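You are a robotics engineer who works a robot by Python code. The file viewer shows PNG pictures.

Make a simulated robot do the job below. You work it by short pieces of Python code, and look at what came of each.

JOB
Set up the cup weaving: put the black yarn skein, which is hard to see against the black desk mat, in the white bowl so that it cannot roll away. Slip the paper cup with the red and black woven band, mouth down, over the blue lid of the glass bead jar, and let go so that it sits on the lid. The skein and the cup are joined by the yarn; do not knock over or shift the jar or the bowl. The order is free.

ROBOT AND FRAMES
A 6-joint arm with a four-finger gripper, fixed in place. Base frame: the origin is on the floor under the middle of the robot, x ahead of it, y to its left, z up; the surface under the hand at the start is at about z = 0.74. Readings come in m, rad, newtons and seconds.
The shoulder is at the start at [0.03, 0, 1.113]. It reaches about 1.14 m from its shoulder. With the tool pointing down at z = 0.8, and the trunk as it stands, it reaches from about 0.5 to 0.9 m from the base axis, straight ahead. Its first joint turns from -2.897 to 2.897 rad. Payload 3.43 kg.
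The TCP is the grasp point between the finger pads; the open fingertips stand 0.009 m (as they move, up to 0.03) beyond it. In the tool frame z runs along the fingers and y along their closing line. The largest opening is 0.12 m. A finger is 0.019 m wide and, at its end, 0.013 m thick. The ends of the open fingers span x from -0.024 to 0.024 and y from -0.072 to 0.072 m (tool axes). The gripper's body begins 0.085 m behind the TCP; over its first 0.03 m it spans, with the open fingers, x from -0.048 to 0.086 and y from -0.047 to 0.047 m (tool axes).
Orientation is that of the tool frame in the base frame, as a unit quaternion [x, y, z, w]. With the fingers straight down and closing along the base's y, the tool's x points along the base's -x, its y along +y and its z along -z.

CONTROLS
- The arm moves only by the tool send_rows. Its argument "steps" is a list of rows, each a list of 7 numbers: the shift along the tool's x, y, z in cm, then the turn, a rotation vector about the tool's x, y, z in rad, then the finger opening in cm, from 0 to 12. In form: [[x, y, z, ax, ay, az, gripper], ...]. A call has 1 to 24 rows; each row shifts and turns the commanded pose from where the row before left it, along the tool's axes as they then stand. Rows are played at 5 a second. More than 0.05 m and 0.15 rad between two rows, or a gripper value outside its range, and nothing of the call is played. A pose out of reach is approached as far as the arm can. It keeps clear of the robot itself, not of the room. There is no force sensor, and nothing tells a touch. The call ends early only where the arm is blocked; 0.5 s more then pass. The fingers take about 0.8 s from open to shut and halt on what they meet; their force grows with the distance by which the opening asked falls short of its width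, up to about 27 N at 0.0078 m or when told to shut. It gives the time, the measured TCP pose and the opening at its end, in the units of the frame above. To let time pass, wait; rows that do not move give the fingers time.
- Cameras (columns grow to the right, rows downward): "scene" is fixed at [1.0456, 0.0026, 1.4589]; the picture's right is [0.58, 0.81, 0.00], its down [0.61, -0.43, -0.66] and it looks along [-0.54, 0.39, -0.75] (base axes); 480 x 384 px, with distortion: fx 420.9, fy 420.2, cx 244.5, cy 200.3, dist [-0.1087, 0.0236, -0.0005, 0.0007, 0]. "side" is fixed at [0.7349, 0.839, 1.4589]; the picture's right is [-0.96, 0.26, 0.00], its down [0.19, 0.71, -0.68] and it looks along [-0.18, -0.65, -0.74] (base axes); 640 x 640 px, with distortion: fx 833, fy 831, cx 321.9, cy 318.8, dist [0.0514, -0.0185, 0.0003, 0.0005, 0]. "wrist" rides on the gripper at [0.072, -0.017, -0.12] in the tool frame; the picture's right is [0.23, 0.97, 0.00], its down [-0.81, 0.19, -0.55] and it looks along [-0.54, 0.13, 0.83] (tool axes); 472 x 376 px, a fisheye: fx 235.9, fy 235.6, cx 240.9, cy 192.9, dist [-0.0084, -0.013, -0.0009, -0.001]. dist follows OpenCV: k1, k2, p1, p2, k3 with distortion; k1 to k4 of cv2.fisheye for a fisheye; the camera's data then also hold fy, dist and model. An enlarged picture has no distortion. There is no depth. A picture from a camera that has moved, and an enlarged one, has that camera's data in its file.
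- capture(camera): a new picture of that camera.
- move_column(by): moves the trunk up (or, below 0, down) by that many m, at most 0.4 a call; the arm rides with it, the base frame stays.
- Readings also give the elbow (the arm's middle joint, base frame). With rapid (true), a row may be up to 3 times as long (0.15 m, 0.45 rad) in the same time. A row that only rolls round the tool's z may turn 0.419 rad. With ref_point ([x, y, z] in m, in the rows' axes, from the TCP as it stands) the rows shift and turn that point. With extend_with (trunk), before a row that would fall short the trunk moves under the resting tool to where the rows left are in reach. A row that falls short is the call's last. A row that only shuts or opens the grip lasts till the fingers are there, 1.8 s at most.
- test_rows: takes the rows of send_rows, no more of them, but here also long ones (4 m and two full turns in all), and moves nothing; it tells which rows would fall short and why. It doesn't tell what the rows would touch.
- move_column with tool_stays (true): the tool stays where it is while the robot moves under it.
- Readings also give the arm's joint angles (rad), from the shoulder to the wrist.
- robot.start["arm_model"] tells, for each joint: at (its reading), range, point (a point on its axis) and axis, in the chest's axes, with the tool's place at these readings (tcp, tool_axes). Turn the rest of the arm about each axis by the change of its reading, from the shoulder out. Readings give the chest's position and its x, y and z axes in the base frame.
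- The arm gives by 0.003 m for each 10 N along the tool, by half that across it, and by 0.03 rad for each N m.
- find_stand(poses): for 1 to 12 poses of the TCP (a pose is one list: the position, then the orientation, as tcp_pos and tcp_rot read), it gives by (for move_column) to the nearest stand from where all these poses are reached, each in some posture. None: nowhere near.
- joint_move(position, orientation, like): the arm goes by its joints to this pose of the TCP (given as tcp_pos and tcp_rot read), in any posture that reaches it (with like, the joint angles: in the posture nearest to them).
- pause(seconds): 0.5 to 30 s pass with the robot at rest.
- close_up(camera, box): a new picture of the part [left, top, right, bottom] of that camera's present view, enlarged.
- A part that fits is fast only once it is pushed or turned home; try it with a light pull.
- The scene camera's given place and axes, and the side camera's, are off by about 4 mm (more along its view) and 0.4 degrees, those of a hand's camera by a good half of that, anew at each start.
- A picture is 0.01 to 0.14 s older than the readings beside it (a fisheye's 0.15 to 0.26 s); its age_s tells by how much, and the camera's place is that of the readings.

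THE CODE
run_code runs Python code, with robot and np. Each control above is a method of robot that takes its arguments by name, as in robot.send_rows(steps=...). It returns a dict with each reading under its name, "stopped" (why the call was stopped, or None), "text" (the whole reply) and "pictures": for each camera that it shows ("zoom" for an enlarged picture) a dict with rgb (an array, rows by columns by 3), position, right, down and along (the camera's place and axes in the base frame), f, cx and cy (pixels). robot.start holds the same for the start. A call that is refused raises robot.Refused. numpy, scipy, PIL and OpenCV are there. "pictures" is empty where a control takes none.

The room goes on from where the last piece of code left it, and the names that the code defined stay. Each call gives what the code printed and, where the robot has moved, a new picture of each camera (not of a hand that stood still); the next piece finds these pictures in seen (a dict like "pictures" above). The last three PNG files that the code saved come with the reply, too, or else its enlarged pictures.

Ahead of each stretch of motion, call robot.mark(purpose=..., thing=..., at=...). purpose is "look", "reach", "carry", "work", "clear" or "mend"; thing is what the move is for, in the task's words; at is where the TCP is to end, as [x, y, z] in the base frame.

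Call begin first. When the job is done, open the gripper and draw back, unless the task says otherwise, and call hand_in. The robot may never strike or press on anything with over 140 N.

Request:
begin()

```text
The code runs in /workdir/runs/start0.
time: 0.0
tcp_pos: [0.5922, 0.283, 1.1054]
tcp_rot: [-0.001, 1.0, -0.002, -0.001]
opening: 0.1198
joint angles: [-0.468, 0.421, 0.0, 1.944, 0.0, 1.569, 0.468]
elbow: [0.1807, 0.0752, 1.4943]
trunk travel left (down, up): [-0.1, 0.44]
chest position: [0.004, 0.0028, 1.1121]
chest axes: [[1.0, -0.0002, -0.0028], [0.0002, 1.0, -0.0018], [0.0028, 0.0018, 1.0]]
at 0 s; pictures: scene, wrist, side
```

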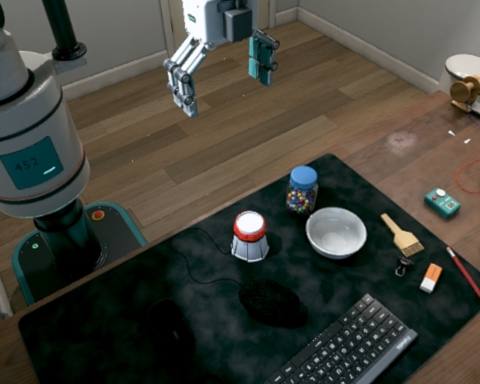

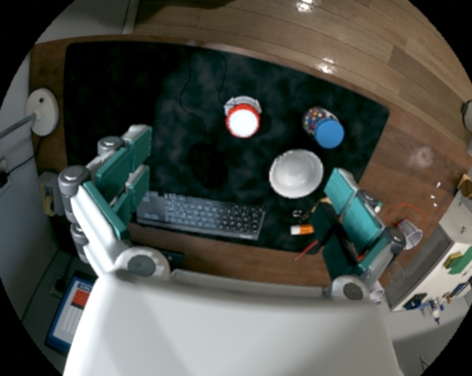

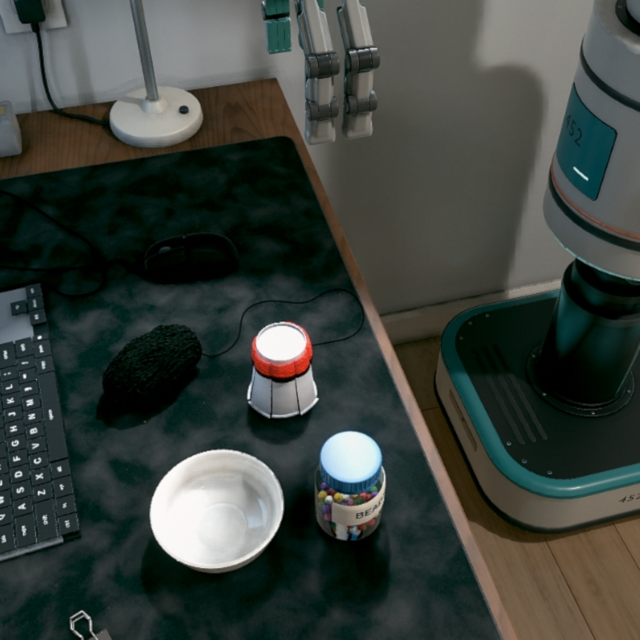

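```python
import numpy as np, cv2
from PIL import Image
print(robot.start.keys())
for k,v in robot.start['pictures'].items():
    print(k,{a:(b if a!='rgb' else b.shape) for a,b in v.items()})
print(robot.start['arm_model'])
z1=robot.close_up(camera='side',box=[220,290,400,470])
z2=robot.close_up(camera='side',box=[80,280,260,460])
z3=robot.close_up(camera='side',box=[260,400,440,580])
print(z1['text'])
print({a:(b if a!='rgb' else b.shape) for a,b in z1['pictures']['zoom'].items()})
```

```text
dict_keys(['stopped', 'text', 'time', 'tcp_pos', 'tcp_rot', 'opening', 'joint angles', 'elbow', 'trunk travel left (down, up)', 'chest position', 'chest axes', 'pictures', 'arm_model'])
scene {'position': array([1.0456, 0.0026, 1.4589]), 'right': array([0.5805, 0.8143, 0.    ]), 'down': array([ 0.6086, -0.4339, -0.6643]), 'along': array([-0.541 ,  0.3856, -0.7474]), 'f': 420.9, 'cx': 244.5, 'cy': 200.3, 'fy': 420.2, 'dist': array([-0.1087,  0.0236, -0.0005,  0.0007,  0.    ]), 'model': 'radial', 'age_s': 0.032, 'rgb': (384, 480, 3)}
wrist {'position': array([0.5222, 0.267 , 1.2274]), 'right': array([-0.2303,  0.9731, -0.0017]), 'down': array([0.8107, 0.1929, 0.5526]), 'along': array([ 0.5381,  0.126 , -0.8333]), 'f': 235.9, 'cx': 240.9, 'cy': 192.9, 'fy': 235.6, 'dist': array([-0.0084, -0.013 , -0.0009, -0.001 ]), 'model': 'fisheye', 'age_s': 0.202, 'rgb': (376, 472, 3)}
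side {'position': array([0.7349, 0.839 , 1.4589]), 'right': array([-0.965 ,  0.2621,  0.    ]), 'down': array([ 0.1933,  0.7118, -0.6753]), 'along': array([-0.177 , -0.6517, -0.7375]), 'f': 833.0, 'cx': 321.9, 'cy': 318.8, 'fy': 831.0, 'dist': array([ 0.0514, -0.0185,  0.0003,  0.0005,  0.    ]), 'model': 'radial', 'age_s': 0.028, 'rgb': (640, 640, 3)}
{'at': [-0.46705, 0.41975, 0.0, 1.94499, -0.00017, 1.5687, 0.46722], 'range': [[-2.86234, 2.86234], [-0.90757, 1.46608], [0.0, 0.0], [0.48869, 2.9147], [-2.86234, 2.86234], [-2.00713, 2.00713], [-3.00197, 3.00197]], 'point': [[0.0273, -0.0017, -0.1742], [0.0268, -0.0021, 0.0008], [0.0719, 0.0206, 0.1149], [0.1772, 0.0736, 0.3813], [0.4967, 0.2348, 0.2421], [0.586, 0.2798, 0.2424], [0.5863, 0.28, 0.1774]], 'axis': [[0.0028, 0.0018, -1.0], [0.0, 0.0, 0.0], [0.0, 0.0, 0.0], [0.0, 0.0, 0.0], [0.8929, 0.4503, 0.0034], [-0.4503, 0.8929, 0.0002], [0.0047, 0.0027, -1.0]], 'slides': [False, False, False, False, False, False, False], 'tcp': [0.5871, 0.2805, -0.0006], 'tool_axes': [[-1.0, 0.0002, -0.0047], [0.0002, 1.0, 0.0027], [0.0047, 0.0027, -1.0]]}
3.55 times; it has an f, cx and cy of its own
{'position': array([0.7349, 0.839 , 1.4589]), 'right': array([-0.965 ,  0.2621,  0.    ]), 'down': array([ 0.1933,  0.7118, -0.6753]), 'along': array([-0.177 , -0.6517, -0.7375]), 'f': 2960.0, 'cx': 362.1, 'cy': 102.4, 'age_s': 0.028, 'rgb': (640, 640, 3)}
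at 0 s; pictures: 002_zoom.png, 003_zoom.png, 004_zoom.png
```

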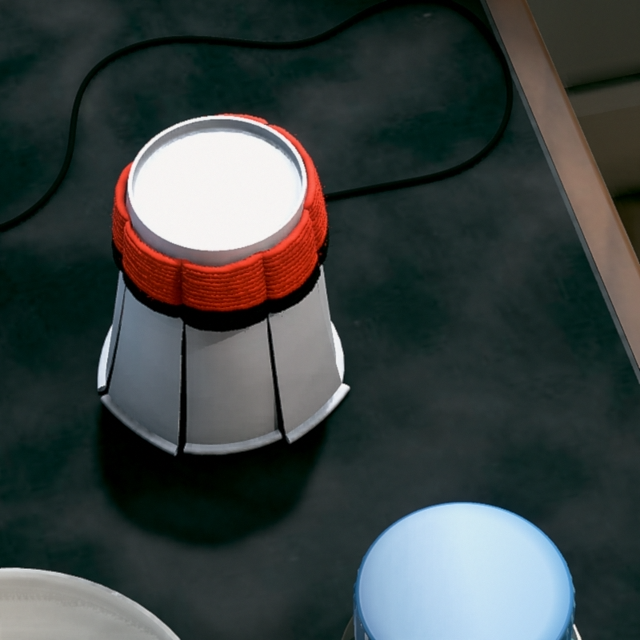

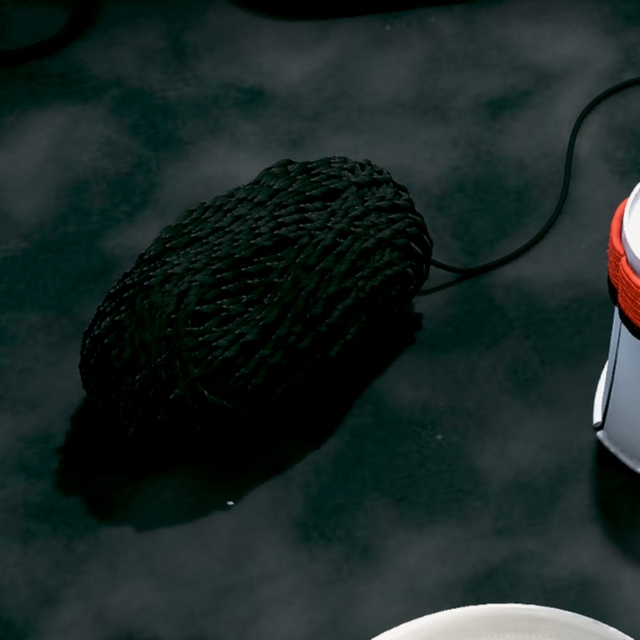

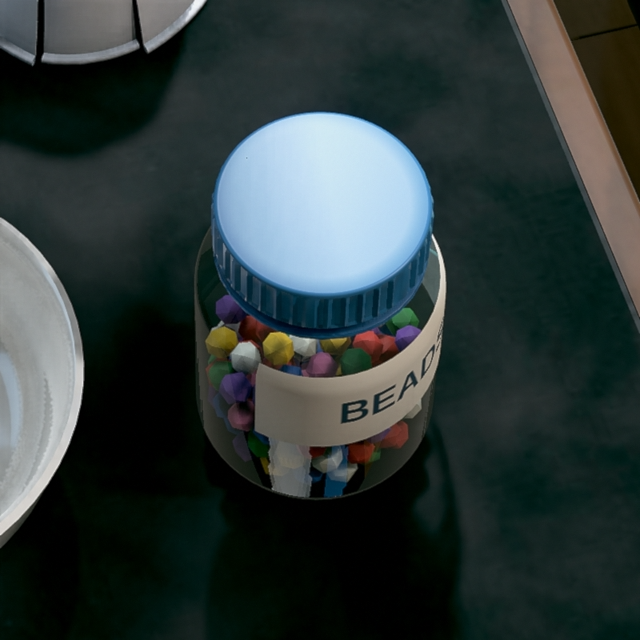

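```python
Z={}
Z['side_cup']=z1['pictures']['zoom'];Z['side_skein']=z2['pictures']['zoom'];Z['side_jar']=z3['pictures']['zoom']
Z['sc_cup']=robot.close_up(camera='scene',box=[205,195,295,275])['pictures']['zoom']
Z['sc_jar']=robot.close_up(camera='scene',box=[270,155,380,265])['pictures']['zoom']
Z['sc_skein']=robot.close_up(camera='scene',box=[220,255,330,345])['pictures']['zoom']
for k in Z: print(k,{a:(b if a!='rgb' else b.shape) for a,b in Z[k].items()})
```

```text
side_cup {'position': array([0.7349, 0.839 , 1.4589]), 'right': array([-0.965 ,  0.2621,  0.    ]), 'down': array([ 0.1933,  0.7118, -0.6753]), 'along': array([-0.177 , -0.6517, -0.7375]), 'f': 2960.0, 'cx': 362.1, 'cy': 102.4, 'age_s': 0.028, 'rgb': (640, 640, 3)}
side_skein {'position': array([0.7349, 0.839 , 1.4589]), 'right': array([-0.965 ,  0.2621,  0.    ]), 'down': array([ 0.1933,  0.7118, -0.6753]), 'along': array([-0.177 , -0.6517, -0.7375]), 'f': 2960.0, 'cx': 857.8, 'cy': 138.0, 'age_s': 0.028, 'rgb': (640, 640, 3)}
side_jar {'position': array([0.7349, 0.839 , 1.4589]), 'right': array([-0.965 ,  0.2621,  0.    ]), 'down': array([ 0.1933,  0.7118, -0.6753]), 'along': array([-0.177 , -0.6517, -0.7375]), 'f': 2966.6, 'cx': 220.1, 'cy': -288.6, 'age_s': 0.028, 'rgb': (640, 640, 3)}
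sc_cup {'position': array([1.0456, 0.0026, 1.4589]), 'right': array([0.5805, 0.8143, 0.    ]), 'down': array([ 0.6086, -0.4339, -0.6643]), 'along': array([-0.541 ,  0.3856, -0.7474]), 'f': 2009.3, 'cx': 213.4, 'cy': 25.1, 'age_s': 0.032, 'rgb': (384, 480, 3)}
sc_jar {'position': array([1.0456, 0.0026, 1.4589]), 'right': array([0.5805, 0.8143, 0.    ]), 'down': array([ 0.6086, -0.4339, -0.6643]), 'along': array([-0.541 ,  0.3856, -0.7474]), 'f': 1447.8, 'cx': -40.0, 'cy': 157.9, 'age_s': 0.032, 'rgb': (384, 480, 3)}
sc_skein {'position': array([1.0456, 0.0026, 1.4589]), 'right': array([0.5805, 0.8143, 0.    ]), 'down': array([ 0.6086, -0.4339, -0.6643]), 'along': array([-0.541 ,  0.3856, -0.7474]), 'f': 1745.5, 'cx': 111.1, 'cy': -228.0, 'age_s': 0.032, 'rgb': (384, 480, 3)}
at 0 s; pictures: 005_zoom.png, 006_zoom.png, 007_zoom.png
```

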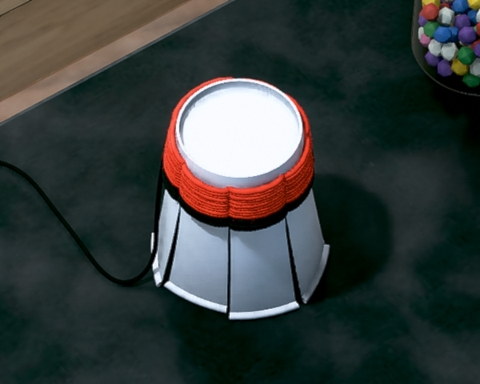

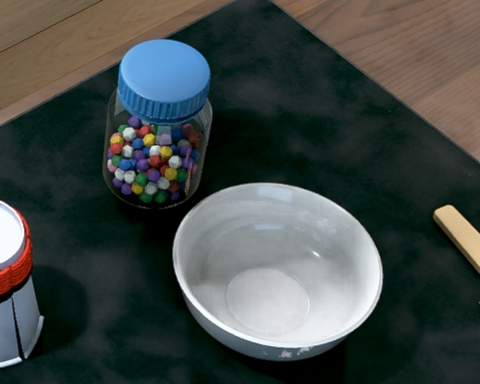

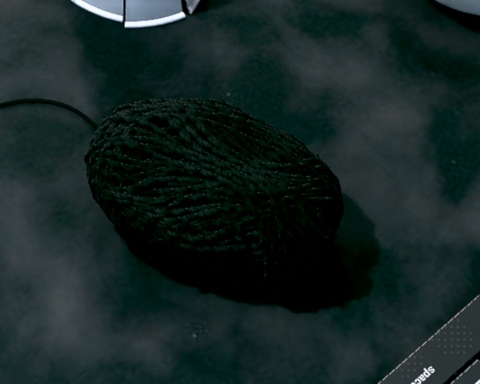

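```python
Z['side_bowl']=robot.close_up(camera='side',box=[130,425,300,595])['pictures']['zoom']
Z['w_a']=robot.close_up(camera='wrist',box=[210,80,360,210])['pictures']['zoom']
Z['w_b']=robot.close_up(camera='wrist',box=[150,50,290,200])['pictures']['zoom']
for k in ['side_bowl','w_a','w_b']: print(k,{a:(b if a!='rgb' else b.shape) for a,b in Z[k].items()})
```

```text
side_bowl {'position': array([0.7349, 0.839 , 1.4589]), 'right': array([-0.965 ,  0.2621,  0.    ]), 'down': array([ 0.1933,  0.7118, -0.6753]), 'along': array([-0.177 , -0.6517, -0.7375]), 'f': 3144.6, 'cx': 722.1, 'cy': -399.9, 'age_s': 0.028, 'rgb': (640, 640, 3)}
w_a {'position': array([0.5222, 0.267 , 1.2274]), 'right': array([-0.2303,  0.9731, -0.0017]), 'down': array([0.8107, 0.1929, 0.5526]), 'along': array([ 0.5381,  0.126 , -0.8333]), 'f': 624.6, 'cx': 89.4, 'cy': 392.3, 'age_s': 0.202, 'rgb': (472, 472, 3)}
w_b {'position': array([0.5222, 0.267 , 1.2274]), 'right': array([-0.2303,  0.9731, -0.0017]), 'down': array([0.8107, 0.1929, 0.5526]), 'along': array([ 0.5381,  0.126 , -0.8333]), 'f': 606.1, 'cx': 305.6, 'cy': 452.7, 'age_s': 0.202, 'rgb': (472, 472, 3)}
at 0 s; pictures: 008_zoom.png, 009_zoom.png, 010_zoom.png
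```

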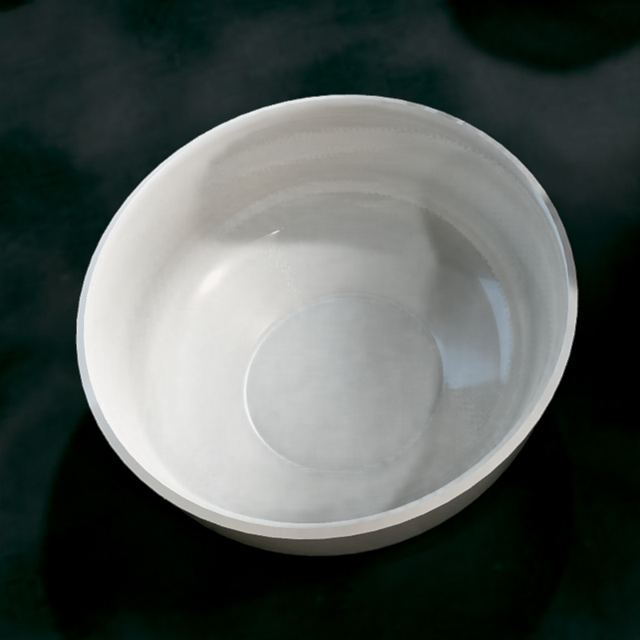

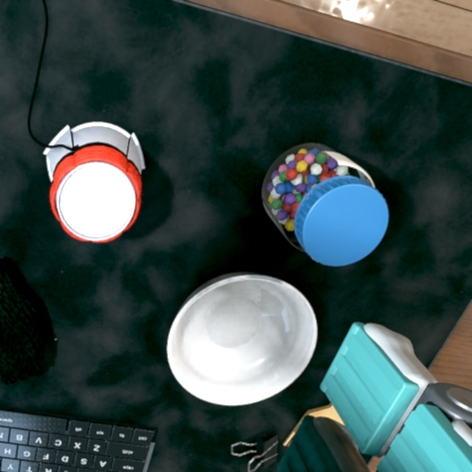

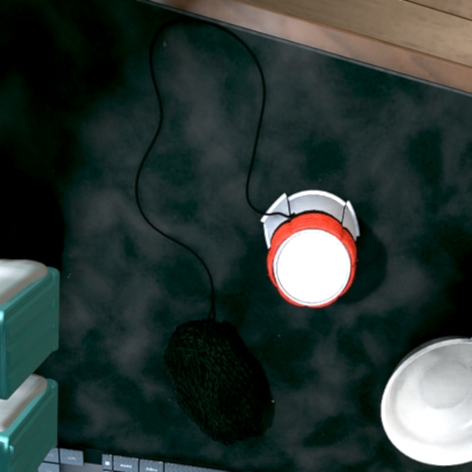

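```python
from scipy.optimize import least_squares
def ray(p,u,v):
    u=np.atleast_1d(u).astype(float);v=np.atleast_1d(v).astype(float)
    fy=p.get('fy',p['f'])
    if 'dist' in p and p.get('dist') is not None:
        K=np.array([[p['f'],0,p['cx']],[0,fy,p['cy']],[0,0,1]])
        pts=np.stack([u,v],1).reshape(-1,1,2)
        if p['model']=='fisheye': n=cv2.fisheye.undistortPoints(pts,K,np.array(p['dist'],float)).reshape(-1,2)
        else: n=cv2.undistortPoints(pts,K,np.array(p['dist'],float)).reshape(-1,2)
    else: n=np.stack([(u-p['cx'])/p['f'],(v-p['cy'])/fy],1)
    d=n[:,:1]*p['right']+n[:,1:]*p['down']+p['along']
    return d/np.linalg.norm(d,axis=1,keepdims=True)
def proj(p,X):
    X=np.atleast_2d(X)-p['position']
    c=np.stack([X@p['right'],X@p['down'],X@p['along']],1)
    fy=p.get('fy',p['f'])
    if 'dist' in p and p.get('dist') is not None:
        K=np.array([[p['f'],0,p['cx']],[0,fy,p['cy']],[0,0,1]])
        if p['model']=='fisheye': return cv2.fisheye.projectPoints(c.reshape(-1,1,3),np.zeros(3),np.zeros(3),K,np.array(p['dist'],float))[0].reshape(-1,2)
        return cv2.projectPoints(c.reshape(-1,1,3),np.zeros(3),np.zeros(3),K,np.array(p['dist'],float))[0].reshape(-1,2)
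    return np.stack([p['cx']+p['f']*c[:,0]/c[:,2],p['cy']+fy*c[:,1]/c[:,2]],1)
def onz(p,u,v,z):
    d=ray(p,u,v); t=(z-p['position'][2])/d[:,2]
    return p['position']+d*t[:,None]
def tri(obs):
    A=np.zeros((3,3));b=np.zeros(3)
    for p,u,v in obs:
        d=ray(p,u,v)[0];M=np.eye(3)-np.outer(d,d);A+=M;b+=M@p['position']
    X=np.linalg.solve(A,b)
    return X,[np.linalg.norm((np.eye(3)-np.outer(ray(p,u,v)[0],ray(p,u,v)[0]))@(X-p['position'])) for p,u,v in obs]
def fitcirc(obs,x0):
    def res(x):
        r=[]
        for p,pts in obs:
            pts=np.array(pts,float);P=onz(p,pts[:,0],pts[:,1],x[2])
            r.append(np.linalg.norm(P[:,:2]-x[:2],axis=1)-x[3])
        return np.concatenate(r)
    s=least_squares(res,x0);return s.x,np.std(s.fun)
def fit1(p,pts,z):
    pts=np.array(pts,float);P=onz(p,pts[:,0],pts[:,1],z)
    s=least_squares(lambda x:np.linalg.norm(P[:,:2]-x[:2],axis=1)-x[2],[*P[:,:2].mean(0),0.03]);return s.x.round(4),round(np.std(s.fun),5)
cup_obs=[(Z['side_cup'],[(127,192),(218,115),(307,183),(215,251),(150,140),(280,135),(285,226),(152,234)]),
 (Z['sc_cup'],[(176,128),(240,79),(304,132),(242,178),(195,92),(285,94),(287,164),(193,162)]),
 (Z['w_b'],[(273,267),(312,229),(351,268),(312,306)])]
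lid_obs=[(Z['side_jar'],[(214,205),(322,112),(432,205),(322,298),(245,140),(400,140),(398,272),(247,272)]),
 (Z['sc_jar'],[(120,68),(163,39),(210,72),(166,100)]),
 (Z['w_a'],[(302,229),(349,184),(388,218),(338,266)])]
bowl_obs=[(Z['side_bowl'],[(77,335),(345,94),(578,290),(305,538),(150,190),(510,153),(510,453),(140,475)]),
 (Z['sc_jar'],[(173,255),(265,183),(383,275),(292,347),(205,200),(350,218),(355,327),(210,318)]),
 (Z['w_a'],[(167,347),(248,274),(317,330),(233,405)])]
for n,o,x0 in [('cup',cup_obs,[.57,.3,.83,.025]),('lid',lid_obs,[.55,.45,.85,.03]),('bowl',bowl_obs,[.68,.45,.79,.07])]:
    x,s=fitcirc(o,x0);print(n,x.round(4),s)
    for p,pts in o: print('   ',fit1(p,pts,x[2]))
```

```text
cup [0.6362 0.3017 0.8289 0.0257] 0.003476443261397069
    (array([0.6313, 0.301 , 0.0253]), np.float64(0.00021))
    (array([0.6406, 0.3044, 0.0257]), np.float64(0.00023))
    (array([0.6376, 0.298 , 0.0254]), np.float64(0.00019))
lid [0.609  0.4578 0.8426 0.0268] 0.0035940987360112407
    (array([0.6055, 0.4583, 0.0267]), np.float64(0.00023))
    (array([0.6128, 0.4627, 0.0265]), np.float64(0.00048))
    (array([0.6119, 0.4523, 0.0264]), np.float64(3e-05))
bowl [0.7299 0.446  0.7914 0.0594] 0.004187556765425991
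    (array([0.7247, 0.4452, 0.059 ]), np.float64(0.00089))
    (array([0.7345, 0.4499, 0.0594]), np.float64(0.00068))
    (array([0.7307, 0.4399, 0.0592]), np.float64(0.00013))
at 0 s; pictures: none, as the robot has not moved
```

```python
def gam(im,g=0.45,s=1):
    a=((im/255.0)**g*255).astype(np.uint8)
    if s!=1: a=cv2.resize(a,None,fx=s,fy=s,interpolation=cv2.INTER_CUBIC)
    return a
Z['w_sk']=robot.close_up(camera='wrist',box=[170,125,245,200])['pictures']['zoom']
Image.fromarray(gam(Z['side_skein']['rgb'])).save('a.png')
Image.fromarray(gam(Z['sc_skein']['rgb'],s=2)).save('b.png')
Image.fromarray(gam(Z['w_sk']['rgb'],s=1.5)).save('c.png')
```

```text
at 0 s; pictures: a.png, b.png, c.png
```

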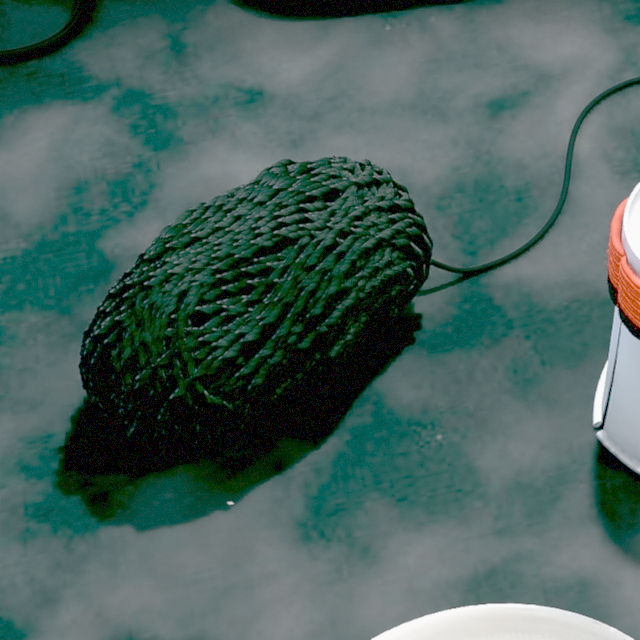

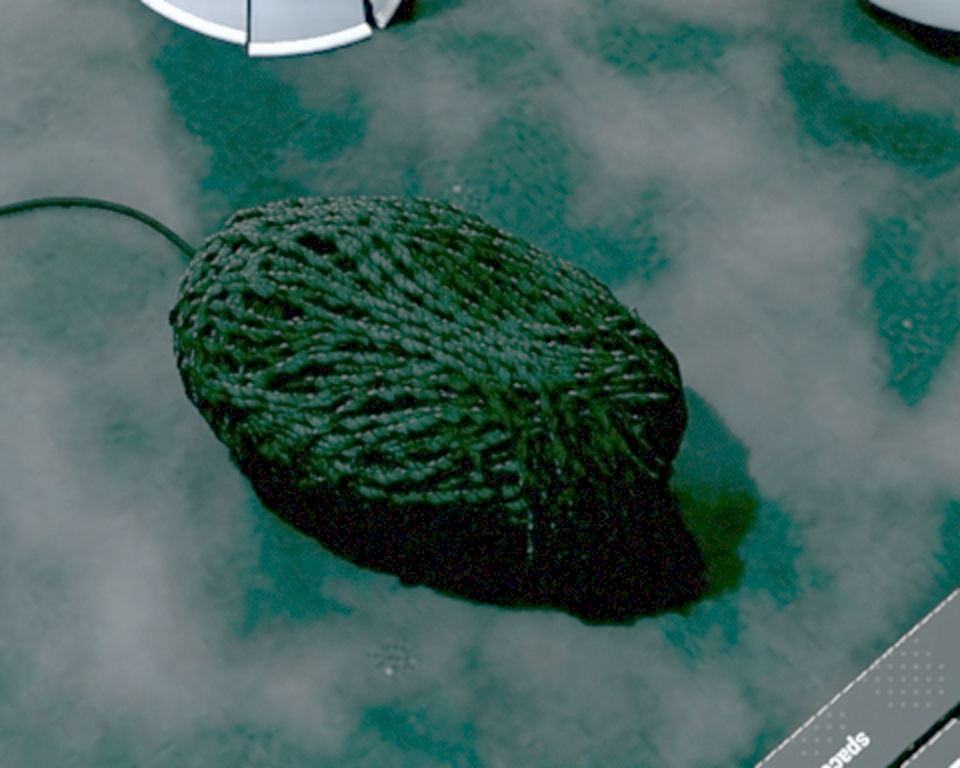

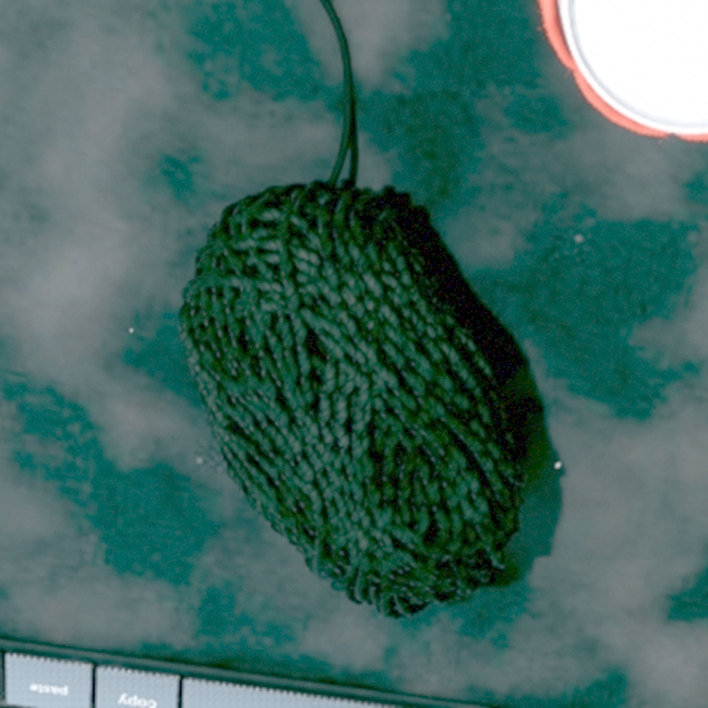

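```python
from scipy.spatial.transform import Rotation as R
def adj(p,d):
    q=dict(p);Rm=R.from_rotvec(d[3:6]).as_matrix()
    q['position']=p['position']+d[:3]
    for k in('right','down','along'):q[k]=Rm@p[k]
    return q
def camof(p):
    if abs(p['position'][0]-1.0456)<1e-3 and abs(p['position'][2]-1.4589)<1e-3: return 0
    if abs(p['position'][1]-0.839)<1e-3: return 1
    return 2
# mouth of the cup (outer bottom edge) and specks on the mat
mouth_obs=[(Z['side_cup'],[(100,401),(135,435),(178,456),(230,455),(283,440),(320,421),(349,388)]),
           (Z['sc_cup'],[(165,288),(195,305),(226,312),(232,320),(265,318),(299,308),(320,283)]),
           (Z['w_b'],[(291,196),(314,190),(340,199)])]
specks=[[(Z['side_skein'],231,503),(Z['w_sk'],558/1.5,465/1.5)],
        [(Z['side_skein'],438,437),(Z['sc_skein'],457/2,189/2),(Z['w_sk'],578/1.5,238/1.5)],
        [(Z['side_skein'],388,28),(Z['sc_skein'],388/2,670/2),(Z['w_sk'],199/1.5,460/1.5)]]
for s in specks: print(tri(s))
circs=[cup_obs,lid_obs,bowl_obs]
def res(x):
    D=x[:18].reshape(3,6);r=[]
    for i in range(3):
        sp=0.003 if i<2 else 0.0016; sr=np.radians(0.3 if i<2 else 0.17)
        r+=list(D[i,:3]/sp)+list(D[i,3:]/sr)
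    for j,o in enumerate(circs):
        c=x[18+4*j:22+4*j]
        for p,pts in o:
            pts=np.array(pts,float);P=onz(adj(p,D[camof(p)]),pts[:,0],pts[:,1],c[2])
            r+=list((np.linalg.norm(P[:,:2]-c[:2],axis=1)-c[3])/0.0006)
    for j,s in enumerate(specks):
        X=np.r_[x[31+2*j:33+2*j],x[30]]
        for p,u,v in s:
            r+=list((onz(adj(p,D[camof(p)]),u,v,x[30])[0,:2]-X[:2])/0.0008)
    r.append((x[30]-0.742)/0.006)
    return np.array(r)
x0=np.r_[np.zeros(18),.636,.3017,.829,.0255,.609,.458,.843,.0267,.73,.446,.791,.059,0.742,np.concatenate([tri(s)[0][:2] for s in specks])]
s=least_squares(res,x0,loss='soft_l1');D=s.x[:18].reshape(3,6)
print(D.round(4));print(s.x[18:30].reshape(3,4).round(4),s.x[30],s.cost)
print(np.sqrt(np.diag(np.linalg.inv(s.jac.T@s.jac)))[18:31].round(4))
zt=s.x[30]
A=lambda p:adj(p,D[camof(p)])
for p,pts in mouth_obs: print(fit1(A(p),pts,zt+0.001))
sk=[(Z['side_skein'],[(82,355),(100,305),(140,258),(195,207),(285,161),(340,157),(385,172),(415,205),(431,245),(418,290),(90,398)]),
    (Z['sc_skein'],np.array([(171,320),(192,255),(235,213),(300,198),(420,199),(520,238),(630,308),(675,360),(686,420),(190,395),(230,450)])/2),
    (Z['w_sk'],np.array([(181,315),(200,250),(228,207),(300,184),(390,188),(205,415),(245,495),(315,570),(395,615),(470,595),(515,535),(524,480)])/1.5)]
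def sil(x,p,pts):
    c=x[:3];a,b,h,yaw=x[3:7];n=x[7]
    Rm=R.from_euler('z',yaw).as_matrix();pts=np.array(pts,float)
    d=ray(p,pts[:,0],pts[:,1]);t0=((c-p['position'])*d).sum(1)
    ts=t0[:,None]+np.linspace(-.06,.06,241)
    P=(p['position']+d[:,None,:]*ts[...,None]-c)@Rm
    f=(np.abs(P[...,0]/a)**n+np.sqrt((P[...,1]/b)**2+(P[...,2]/h)**2)**n)**(1/n)
    return (f.min(1)-1)*0.035
f=least_squares(lambda x:np.r_[np.concatenate([sil(x,A(p),pts) for p,pts in sk]),(x[2]-x[5]-zt)*2],[.74,.25,.77,.05,.03,.028,.5,2.5])
print(f.x.round(4),np.degrees(f.x[6]),np.std(f.fun))
yarn=[(212,320),(211,280),(190,250),(150,222),(137,190),(146,155),(161,120),(152,60),(165,25),(195,19),(240,40),(264,90),(256,140),(248,190),(262,213)]
Y=onz(A(Z['w_b']),*np.array(yarn).T,zt);print(Y.round(3),np.linalg.norm(np.diff(Y,axis=0),axis=1).sum())
```

```text
(array([0.78173864, 0.29976905, 0.74749587]), [np.float64(0.003044838366568222), np.float64(0.0030448383665682946)])
(array([0.72187508, 0.29399225, 0.74636691]), [np.float64(0.005218629151418765), np.float64(0.005925349130928968), np.float64(0.003506200657992454)])
(array([0.76745681, 0.201862  , 0.79940869]), [np.float64(0.063987711190055), np.float64(0.05761904181173546), np.float64(0.013573494775983228)])
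[[-0.0018 -0.0012 -0.0069 -0.0039  0.0031 -0.0008]
 [ 0.0016 -0.0035 -0.0001  0.005  -0.0058  0.0053]
 [ 0.      0.0012  0.0008  0.0009 -0.      0.0013]]
[[0.6391 0.2997 0.8251 0.0255]
 [0.6125 0.4565 0.839  0.0266]
 [0.7327 0.4437 0.7878 0.0593]] 0.7432787428718342 246.91697524338358
[0.0018 0.0022 0.003  0.0002 0.0018 0.0024 0.003  0.0002 0.002  0.0025
 0.0031 0.0003 0.0034]
(array([0.6399, 0.2941, 0.042 ]), np.float64(0.00067))
(array([0.6369, 0.3035, 0.0411]), np.float64(0.00141))
(array([0.6393, 0.3016, 0.0352]), np.float64(0.0))
[0.7683 0.2483 0.7695 0.0571 0.0361 0.0264 0.5503 2.3114] 31.53026209871776 0.0008078094018720718
[[0.724 0.235 0.743]
 [0.69  0.229 0.743]
 [0.67  0.21  0.743]
 [0.657 0.177 0.743]
 [0.636 0.166 0.743]
 [0.61  0.17  0.743]
 [0.586 0.178 0.743]
 [0.551 0.169 0.743]
 [0.53  0.175 0.743]
 [0.522 0.194 0.743]
 [0.527 0.224 0.743]
 [0.551 0.245 0.743]
 [0.582 0.246 0.743]
 [0.617 0.246 0.743]
 [0.63  0.259 0.743]] 0.3982947070171086
at 0 s; pictures: none, as the robot has not moved
```

```python
specks=specks[:2]
x0=x0[:35]
s=least_squares(res,x0,loss='soft_l1');D=s.x[:18].reshape(3,6)
print(D.round(4));print(s.x[18:30].reshape(3,4).round(4),s.x[30],s.cost)
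zt=s.x[30]
CUP,LID,BOWL=s.x[18:30].reshape(3,4)
for p,pts in mouth_obs: print(fit1(A(p),pts,zt+0.001))
f=least_squares(lambda x:np.r_[np.concatenate([sil(x,A(p),pts) for p,pts in sk]),(x[2]-x[5]-zt)*2],[.74,.25,.77,.05,.03,.028,.5,2.5])
print(f.x.round(4),np.degrees(f.x[6]),np.std(f.fun))
f2=least_squares(lambda x:np.r_[np.concatenate([sil(x,A(p),pts) for p,pts in sk]),(x[2]-x[5]-zt)*2,(x[4]-x[5])*5],[.74,.25,.77,.05,.03,.028,.5,2.5])
print(f2.x.round(4),np.degrees(f2.x[6]),np.std(f2.fun))
def circ(c,r,n=90):
    t=np.linspace(0,2*np.pi,n);return np.stack([c[0]+r*np.cos(t),c[1]+r*np.sin(t),np.full(n,c[2])],1)
def draw(p,curves,g=0.6,s=1):
    im=gam(p['rgb'],g,s).copy()
    for X,col in curves:
        for u,v in proj(p,X): cv2.circle(im,(int(round(u*s+(s-1)/2)),int(round(v*s+(s-1)/2))),1,col,-1)
    return im
cv=[(circ(CUP,CUP[3]),(0,255,0)),(circ([*CUP[:2],zt],.040),(255,255,0)),(circ([*CUP[:2],CUP[2]-.010],.030),(0,255,255)),(circ([*CUP[:2],CUP[2]-.028],.032),(0,255,255))]
a=draw(A(Z['side_cup']),cv)
jv=[(circ(LID,LID[3]),(0,255,0)),(circ([*LID[:2],LID[2]-.015],.027),(255,255,0)),(circ([*LID[:2],LID[2]-.035],.032),(255,0,255)),(circ([*LID[:2],zt+.006],.032),(255,0,0))]
b=draw(A(Z['side_jar']),jv)
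Image.fromarray(np.hstack([a,b])).save('a.png')
Image.fromarray(np.hstack([draw(A(Z['sc_cup']),cv,s=2),draw(A(Z['sc_jar']),jv,s=2)])).save('b.png')
```

```text
[[-0.0008 -0.0016 -0.0039 -0.0062  0.0015 -0.    ]
 [ 0.0035 -0.0004 -0.0001  0.0024 -0.0045  0.0033]
 [-0.0004  0.0006  0.0009  0.0003  0.0003  0.0016]]
[[0.6388 0.2989 0.8237 0.0256]
 [0.6122 0.4564 0.8373 0.0268]
 [0.7329 0.4436 0.7861 0.0596]] 0.7411080528608015 18.24514208177135
(array([0.6394, 0.2929, 0.0422]), np.float64(0.00068))
(array([0.6364, 0.3028, 0.0414]), np.float64(0.00142))
(array([0.6392, 0.3008, 0.0353]), np.float64(0.0))
[0.7685 0.2473 0.768  0.0572 0.036  0.0271 0.554  2.3288] 31.743608255889995 0.0007995291207365103
[0.7682 0.2474 0.7708 0.0554 0.0318 0.0315 0.5744 2.7878] 32.90834910888943 0.0016037404548475004
at 0 s; pictures: a.png, b.png
```

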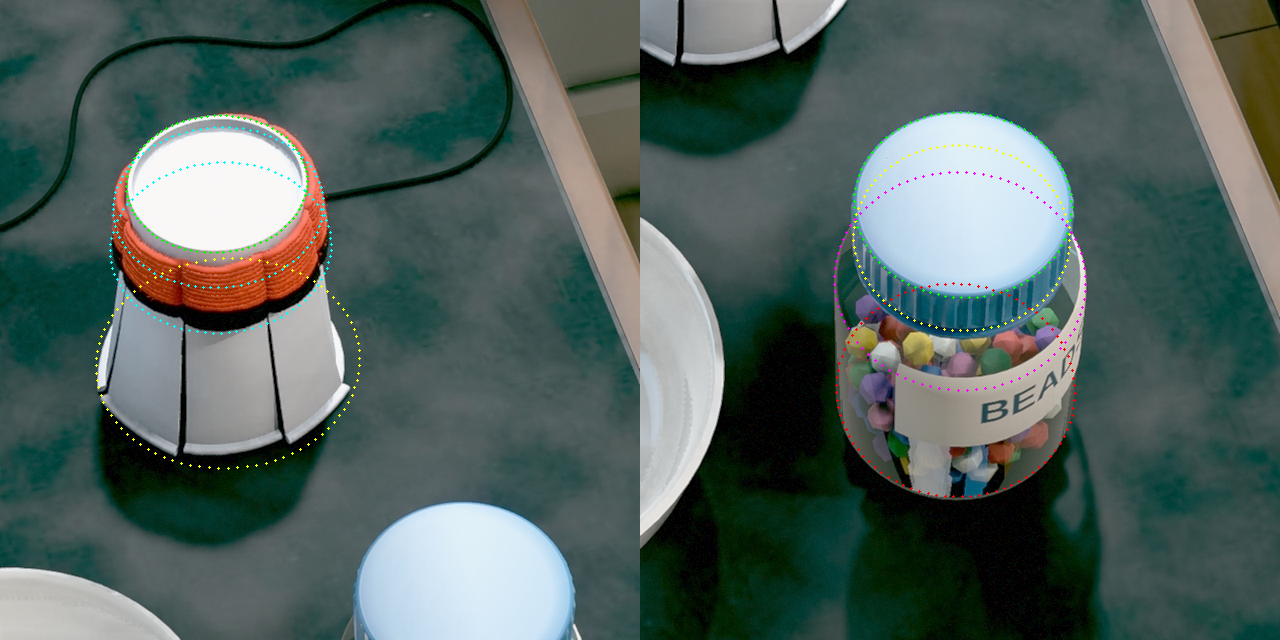

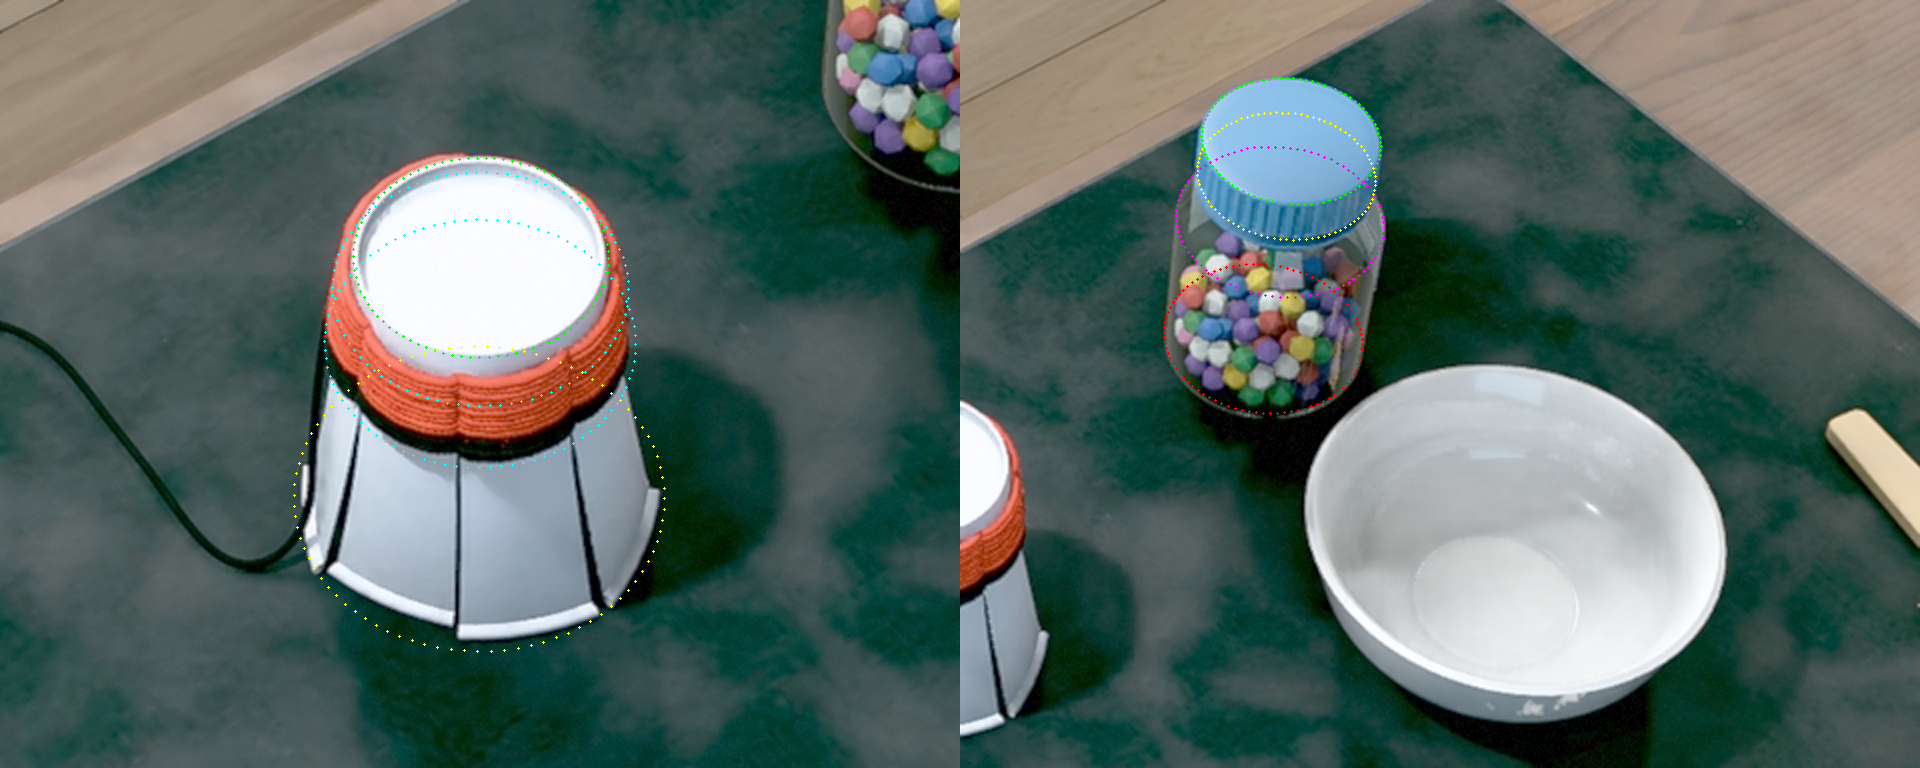

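```python
from scipy.spatial.transform import Slerp
from scipy.interpolate import CubicSpline
R0=R.from_quat([0,1,0,0])
def down(yaw): return R.from_euler('z',yaw,degrees=True)*R0
state={'r':robot.start}
def cur():
    r=state['r'];return np.array(r['tcp_pos'],float),R.from_quat(r['tcp_rot'])
def mkrows(P,Rs,G,start=None):
    p,q=start if start else cur();rows=[]
    for pi,ri,g in zip(P,Rs,G):
        rows.append([*(q.inv().apply(pi-p)*100),*(q.inv()*ri).as_rotvec(),g*100]);p,q=pi,ri
    return [[float(x) for x in r] for r in rows]
def ease(n):
    t=np.arange(1,n+1)/n;return 0.5-0.5*np.cos(np.pi*t)
def bez(C,s):
    from math import comb
    C=np.array(C,float);n=len(C)-1;t=np.linspace(0,1,400)
    B=sum(comb(n,i)*(t**i*(1-t)**(n-i))[:,None]*C[i] for i in range(n+1))
    L=np.r_[0,np.cumsum(np.linalg.norm(np.diff(B,axis=0),axis=1))];L/=L[-1]
    return np.stack([np.interp(s,L,B[:,k]) for k in range(3)],1)
def path(ctrl,rot,g0,g1,n):
    p,q=cur();s=ease(n);P=bez([p,*ctrl],s)
    Rs=Slerp([0,1],R.concatenate([q,rot]))(s)
    G=g0+(g1-g0)*np.arange(1,n+1)/n
    return P,Rs,G
def go(rows):
    r=robot.send_rows(steps=rows);state['r']=r;print(r['text']);return r
tgt=np.array([CUP[0],CUP[1],0.885])
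P,Rs,G=path([[CUP[0],CUP[1],0.98],tgt],down(32),0.12,0.085,9)
rows=mkrows(P,Rs,G);print(np.round(rows,2))
print(robot.test_rows(steps=rows)['text'])
robot.mark(purpose='reach',thing='paper cup',at=[float(CUP[0]),float(CUP[1]),0.824])
r=go(rows)
```

```text
[[-2.400e-01  8.000e-02  6.400e-01 -0.000e+00 -0.000e+00 -2.000e-02
   1.161e+01]
 [-6.600e-01  2.200e-01  1.840e+00 -0.000e+00 -0.000e+00 -5.000e-02
   1.122e+01]
 [-9.500e-01  2.600e-01  2.850e+00 -0.000e+00 -0.000e+00 -7.000e-02
   1.083e+01]
 [-1.050e+00  2.100e-01  3.550e+00 -0.000e+00 -0.000e+00 -9.000e-02
   1.044e+01]
 [-9.200e-01  1.000e-01  3.830e+00 -0.000e+00 -0.000e+00 -1.000e-01
   1.006e+01]
 [-6.300e-01  1.000e-02  3.650e+00 -0.000e+00 -0.000e+00 -9.000e-02
   9.670e+00]
 [-3.100e-01 -3.000e-02  3.000e+00 -0.000e+00 -0.000e+00 -7.000e-02
   9.280e+00]
 [-9.000e-02 -1.000e-02  1.970e+00 -0.000e+00 -0.000e+00 -5.000e-02
   8.890e+00]
 [-1.000e-02 -0.000e+00  6.800e-01 -0.000e+00 -0.000e+00 -2.000e-02
   8.500e+00]]
every row is in reach
time: 2.9
tcp_pos: [0.6389, 0.2989, 0.8868]
tcp_rot: [-0.272, 0.962, -0.002, 0.002]
opening: 0.0847
joint angles: [-0.457, 0.803, 0.0, 2.346, -0.002, 1.566, -0.094]
elbow: [0.2988, 0.1304, 1.4043]
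joints allow a turn about the tool's z of: [2.967, -2.793]
trunk travel left (down, up): [-0.1, 0.44]
chest position: [0.0045, 0.003, 1.1121]
chest axes: [[1.0, 0.0, -0.0033], [0.0, 1.0, -0.002], [0.0033, 0.002, 1.0]]
at 3 s; pictures: scene, wrist, side
```

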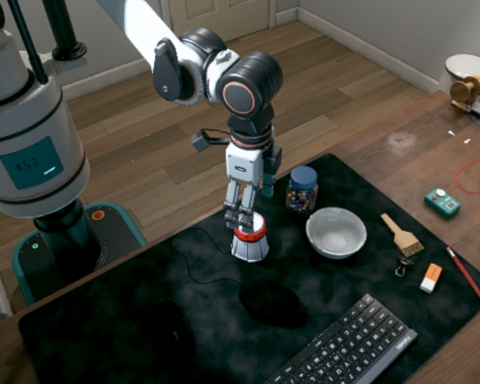

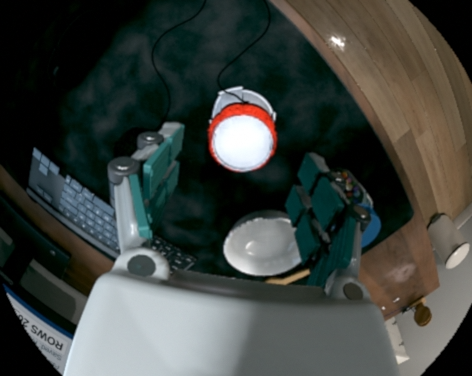

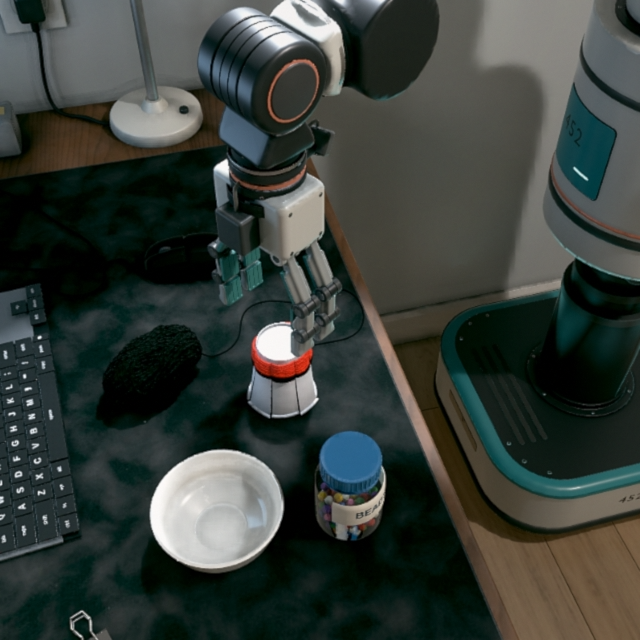

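```python
Z['w2_cup']=robot.close_up(camera='wrist',box=[192,80,292,180])['pictures']['zoom']
Z['s2']=robot.close_up(camera='side',box=[195,230,365,400])['pictures']['zoom']
Z['c2']=robot.close_up(camera='scene',box=[200,165,300,245])['pictures']['zoom']
pose2=cur()
def toolpts(pose,pts): return pose[0]+pose[1].apply(np.array(pts,float))
def fingers(pose,g,ztip):
    pts=[]
    for sy in(-1,1):
        for x in np.linspace(-.024,.024,25):
            if abs(x)>0.0045: pts.append([x,sy*g/2,ztip])
        for z in np.linspace(0,.03,12):
            for x in(-.024,.024): pts.append([x,sy*g/2,ztip-z])
    return toolpts(pose,pts)
cv=[(circ(CUP,CUP[3]),(0,255,0)),(fingers(pose2,0.0847,0.021),(255,0,255))]
Image.fromarray(draw(Z['w2_cup'],cv,g=1,s=2)).save('a.png')
Image.fromarray(draw(A(Z['s2']),cv,g=.7,s=1.5)).save('b.png')
Image.fromarray(draw(A(Z['c2']),cv,g=.7,s=2)).save('c.png')
```

```text
at 3 s; pictures: a.png, b.png, c.png
```

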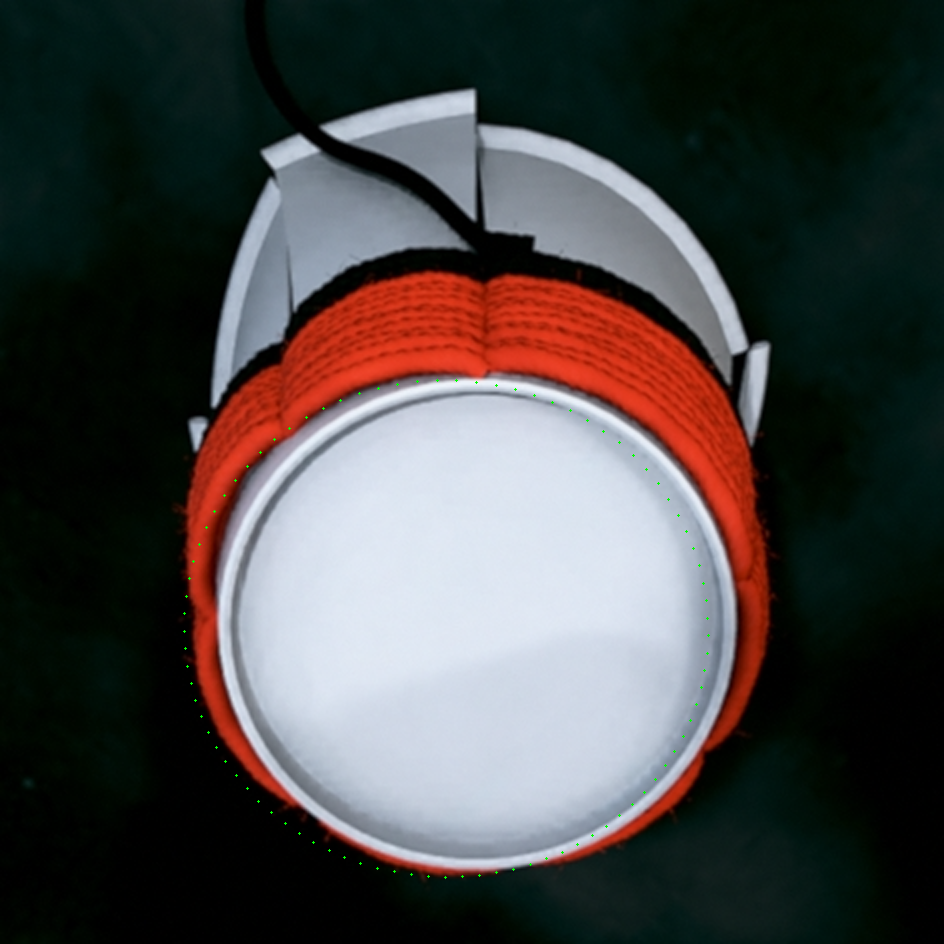

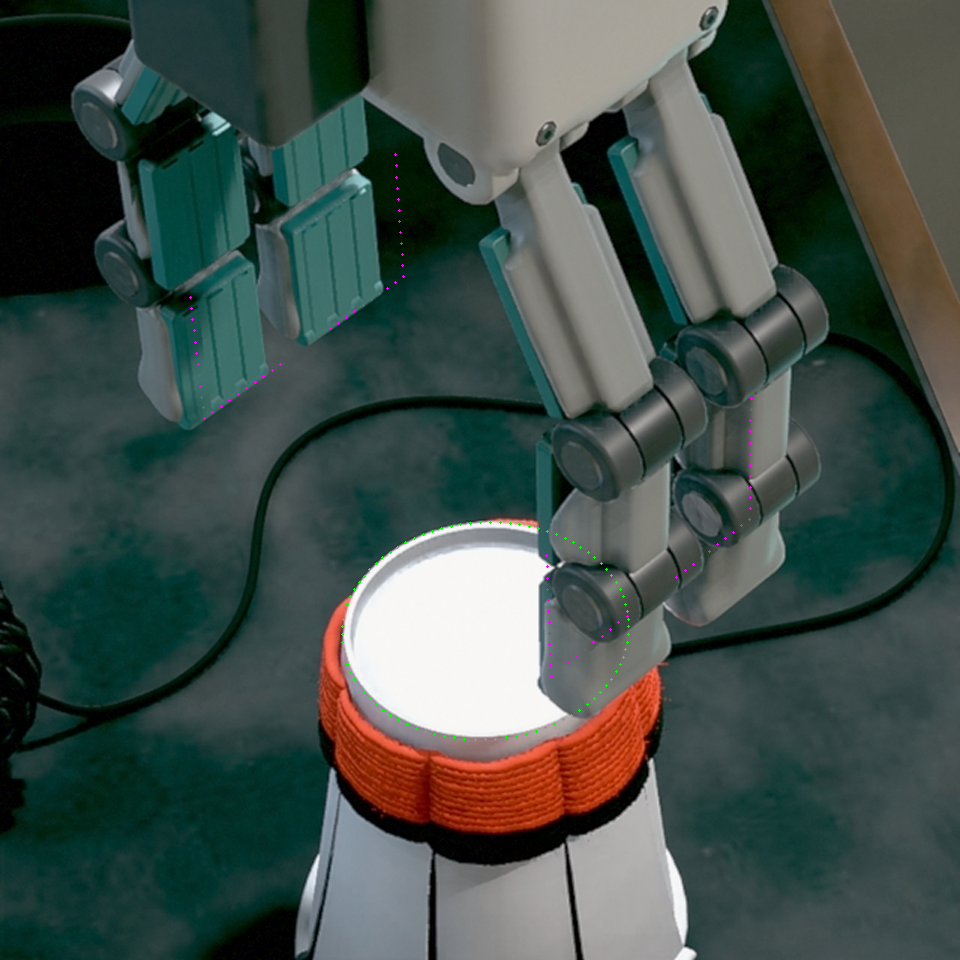

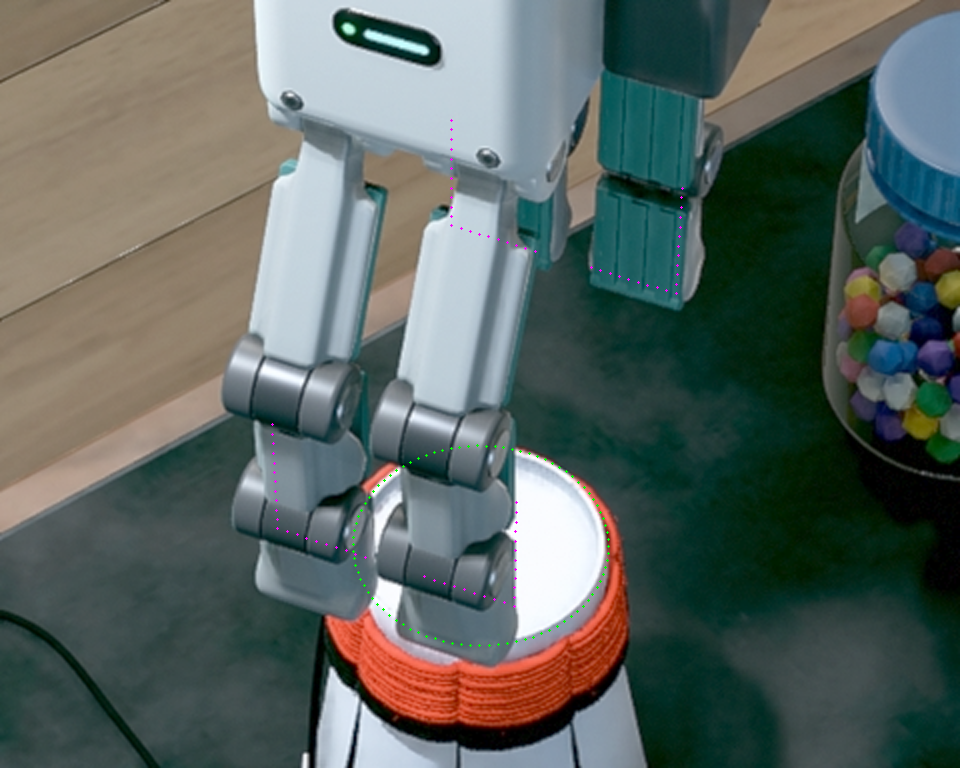

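```python
Z['w2_l']=robot.close_up(camera='wrist',box=[125,110,215,200])['pictures']['zoom']
Z['w2_r']=robot.close_up(camera='wrist',box=[270,140,360,230])['pictures']['zoom']
Z['w2_b']=robot.close_up(camera='wrist',box=[210,190,310,290])['pictures']['zoom']
Image.fromarray(draw(Z['w2_l'],cv,g=.7,s=2)).save('a.png')
Image.fromarray(draw(Z['w2_r'],cv,g=.7,s=2)).save('b.png')
Image.fromarray(draw(Z['w2_b'],[(circ(BOWL,BOWL[3]),(0,255,0))],g=.8,s=2)).save('c.png')
```

```text
at 3 s; pictures: a.png, b.png, c.png
```

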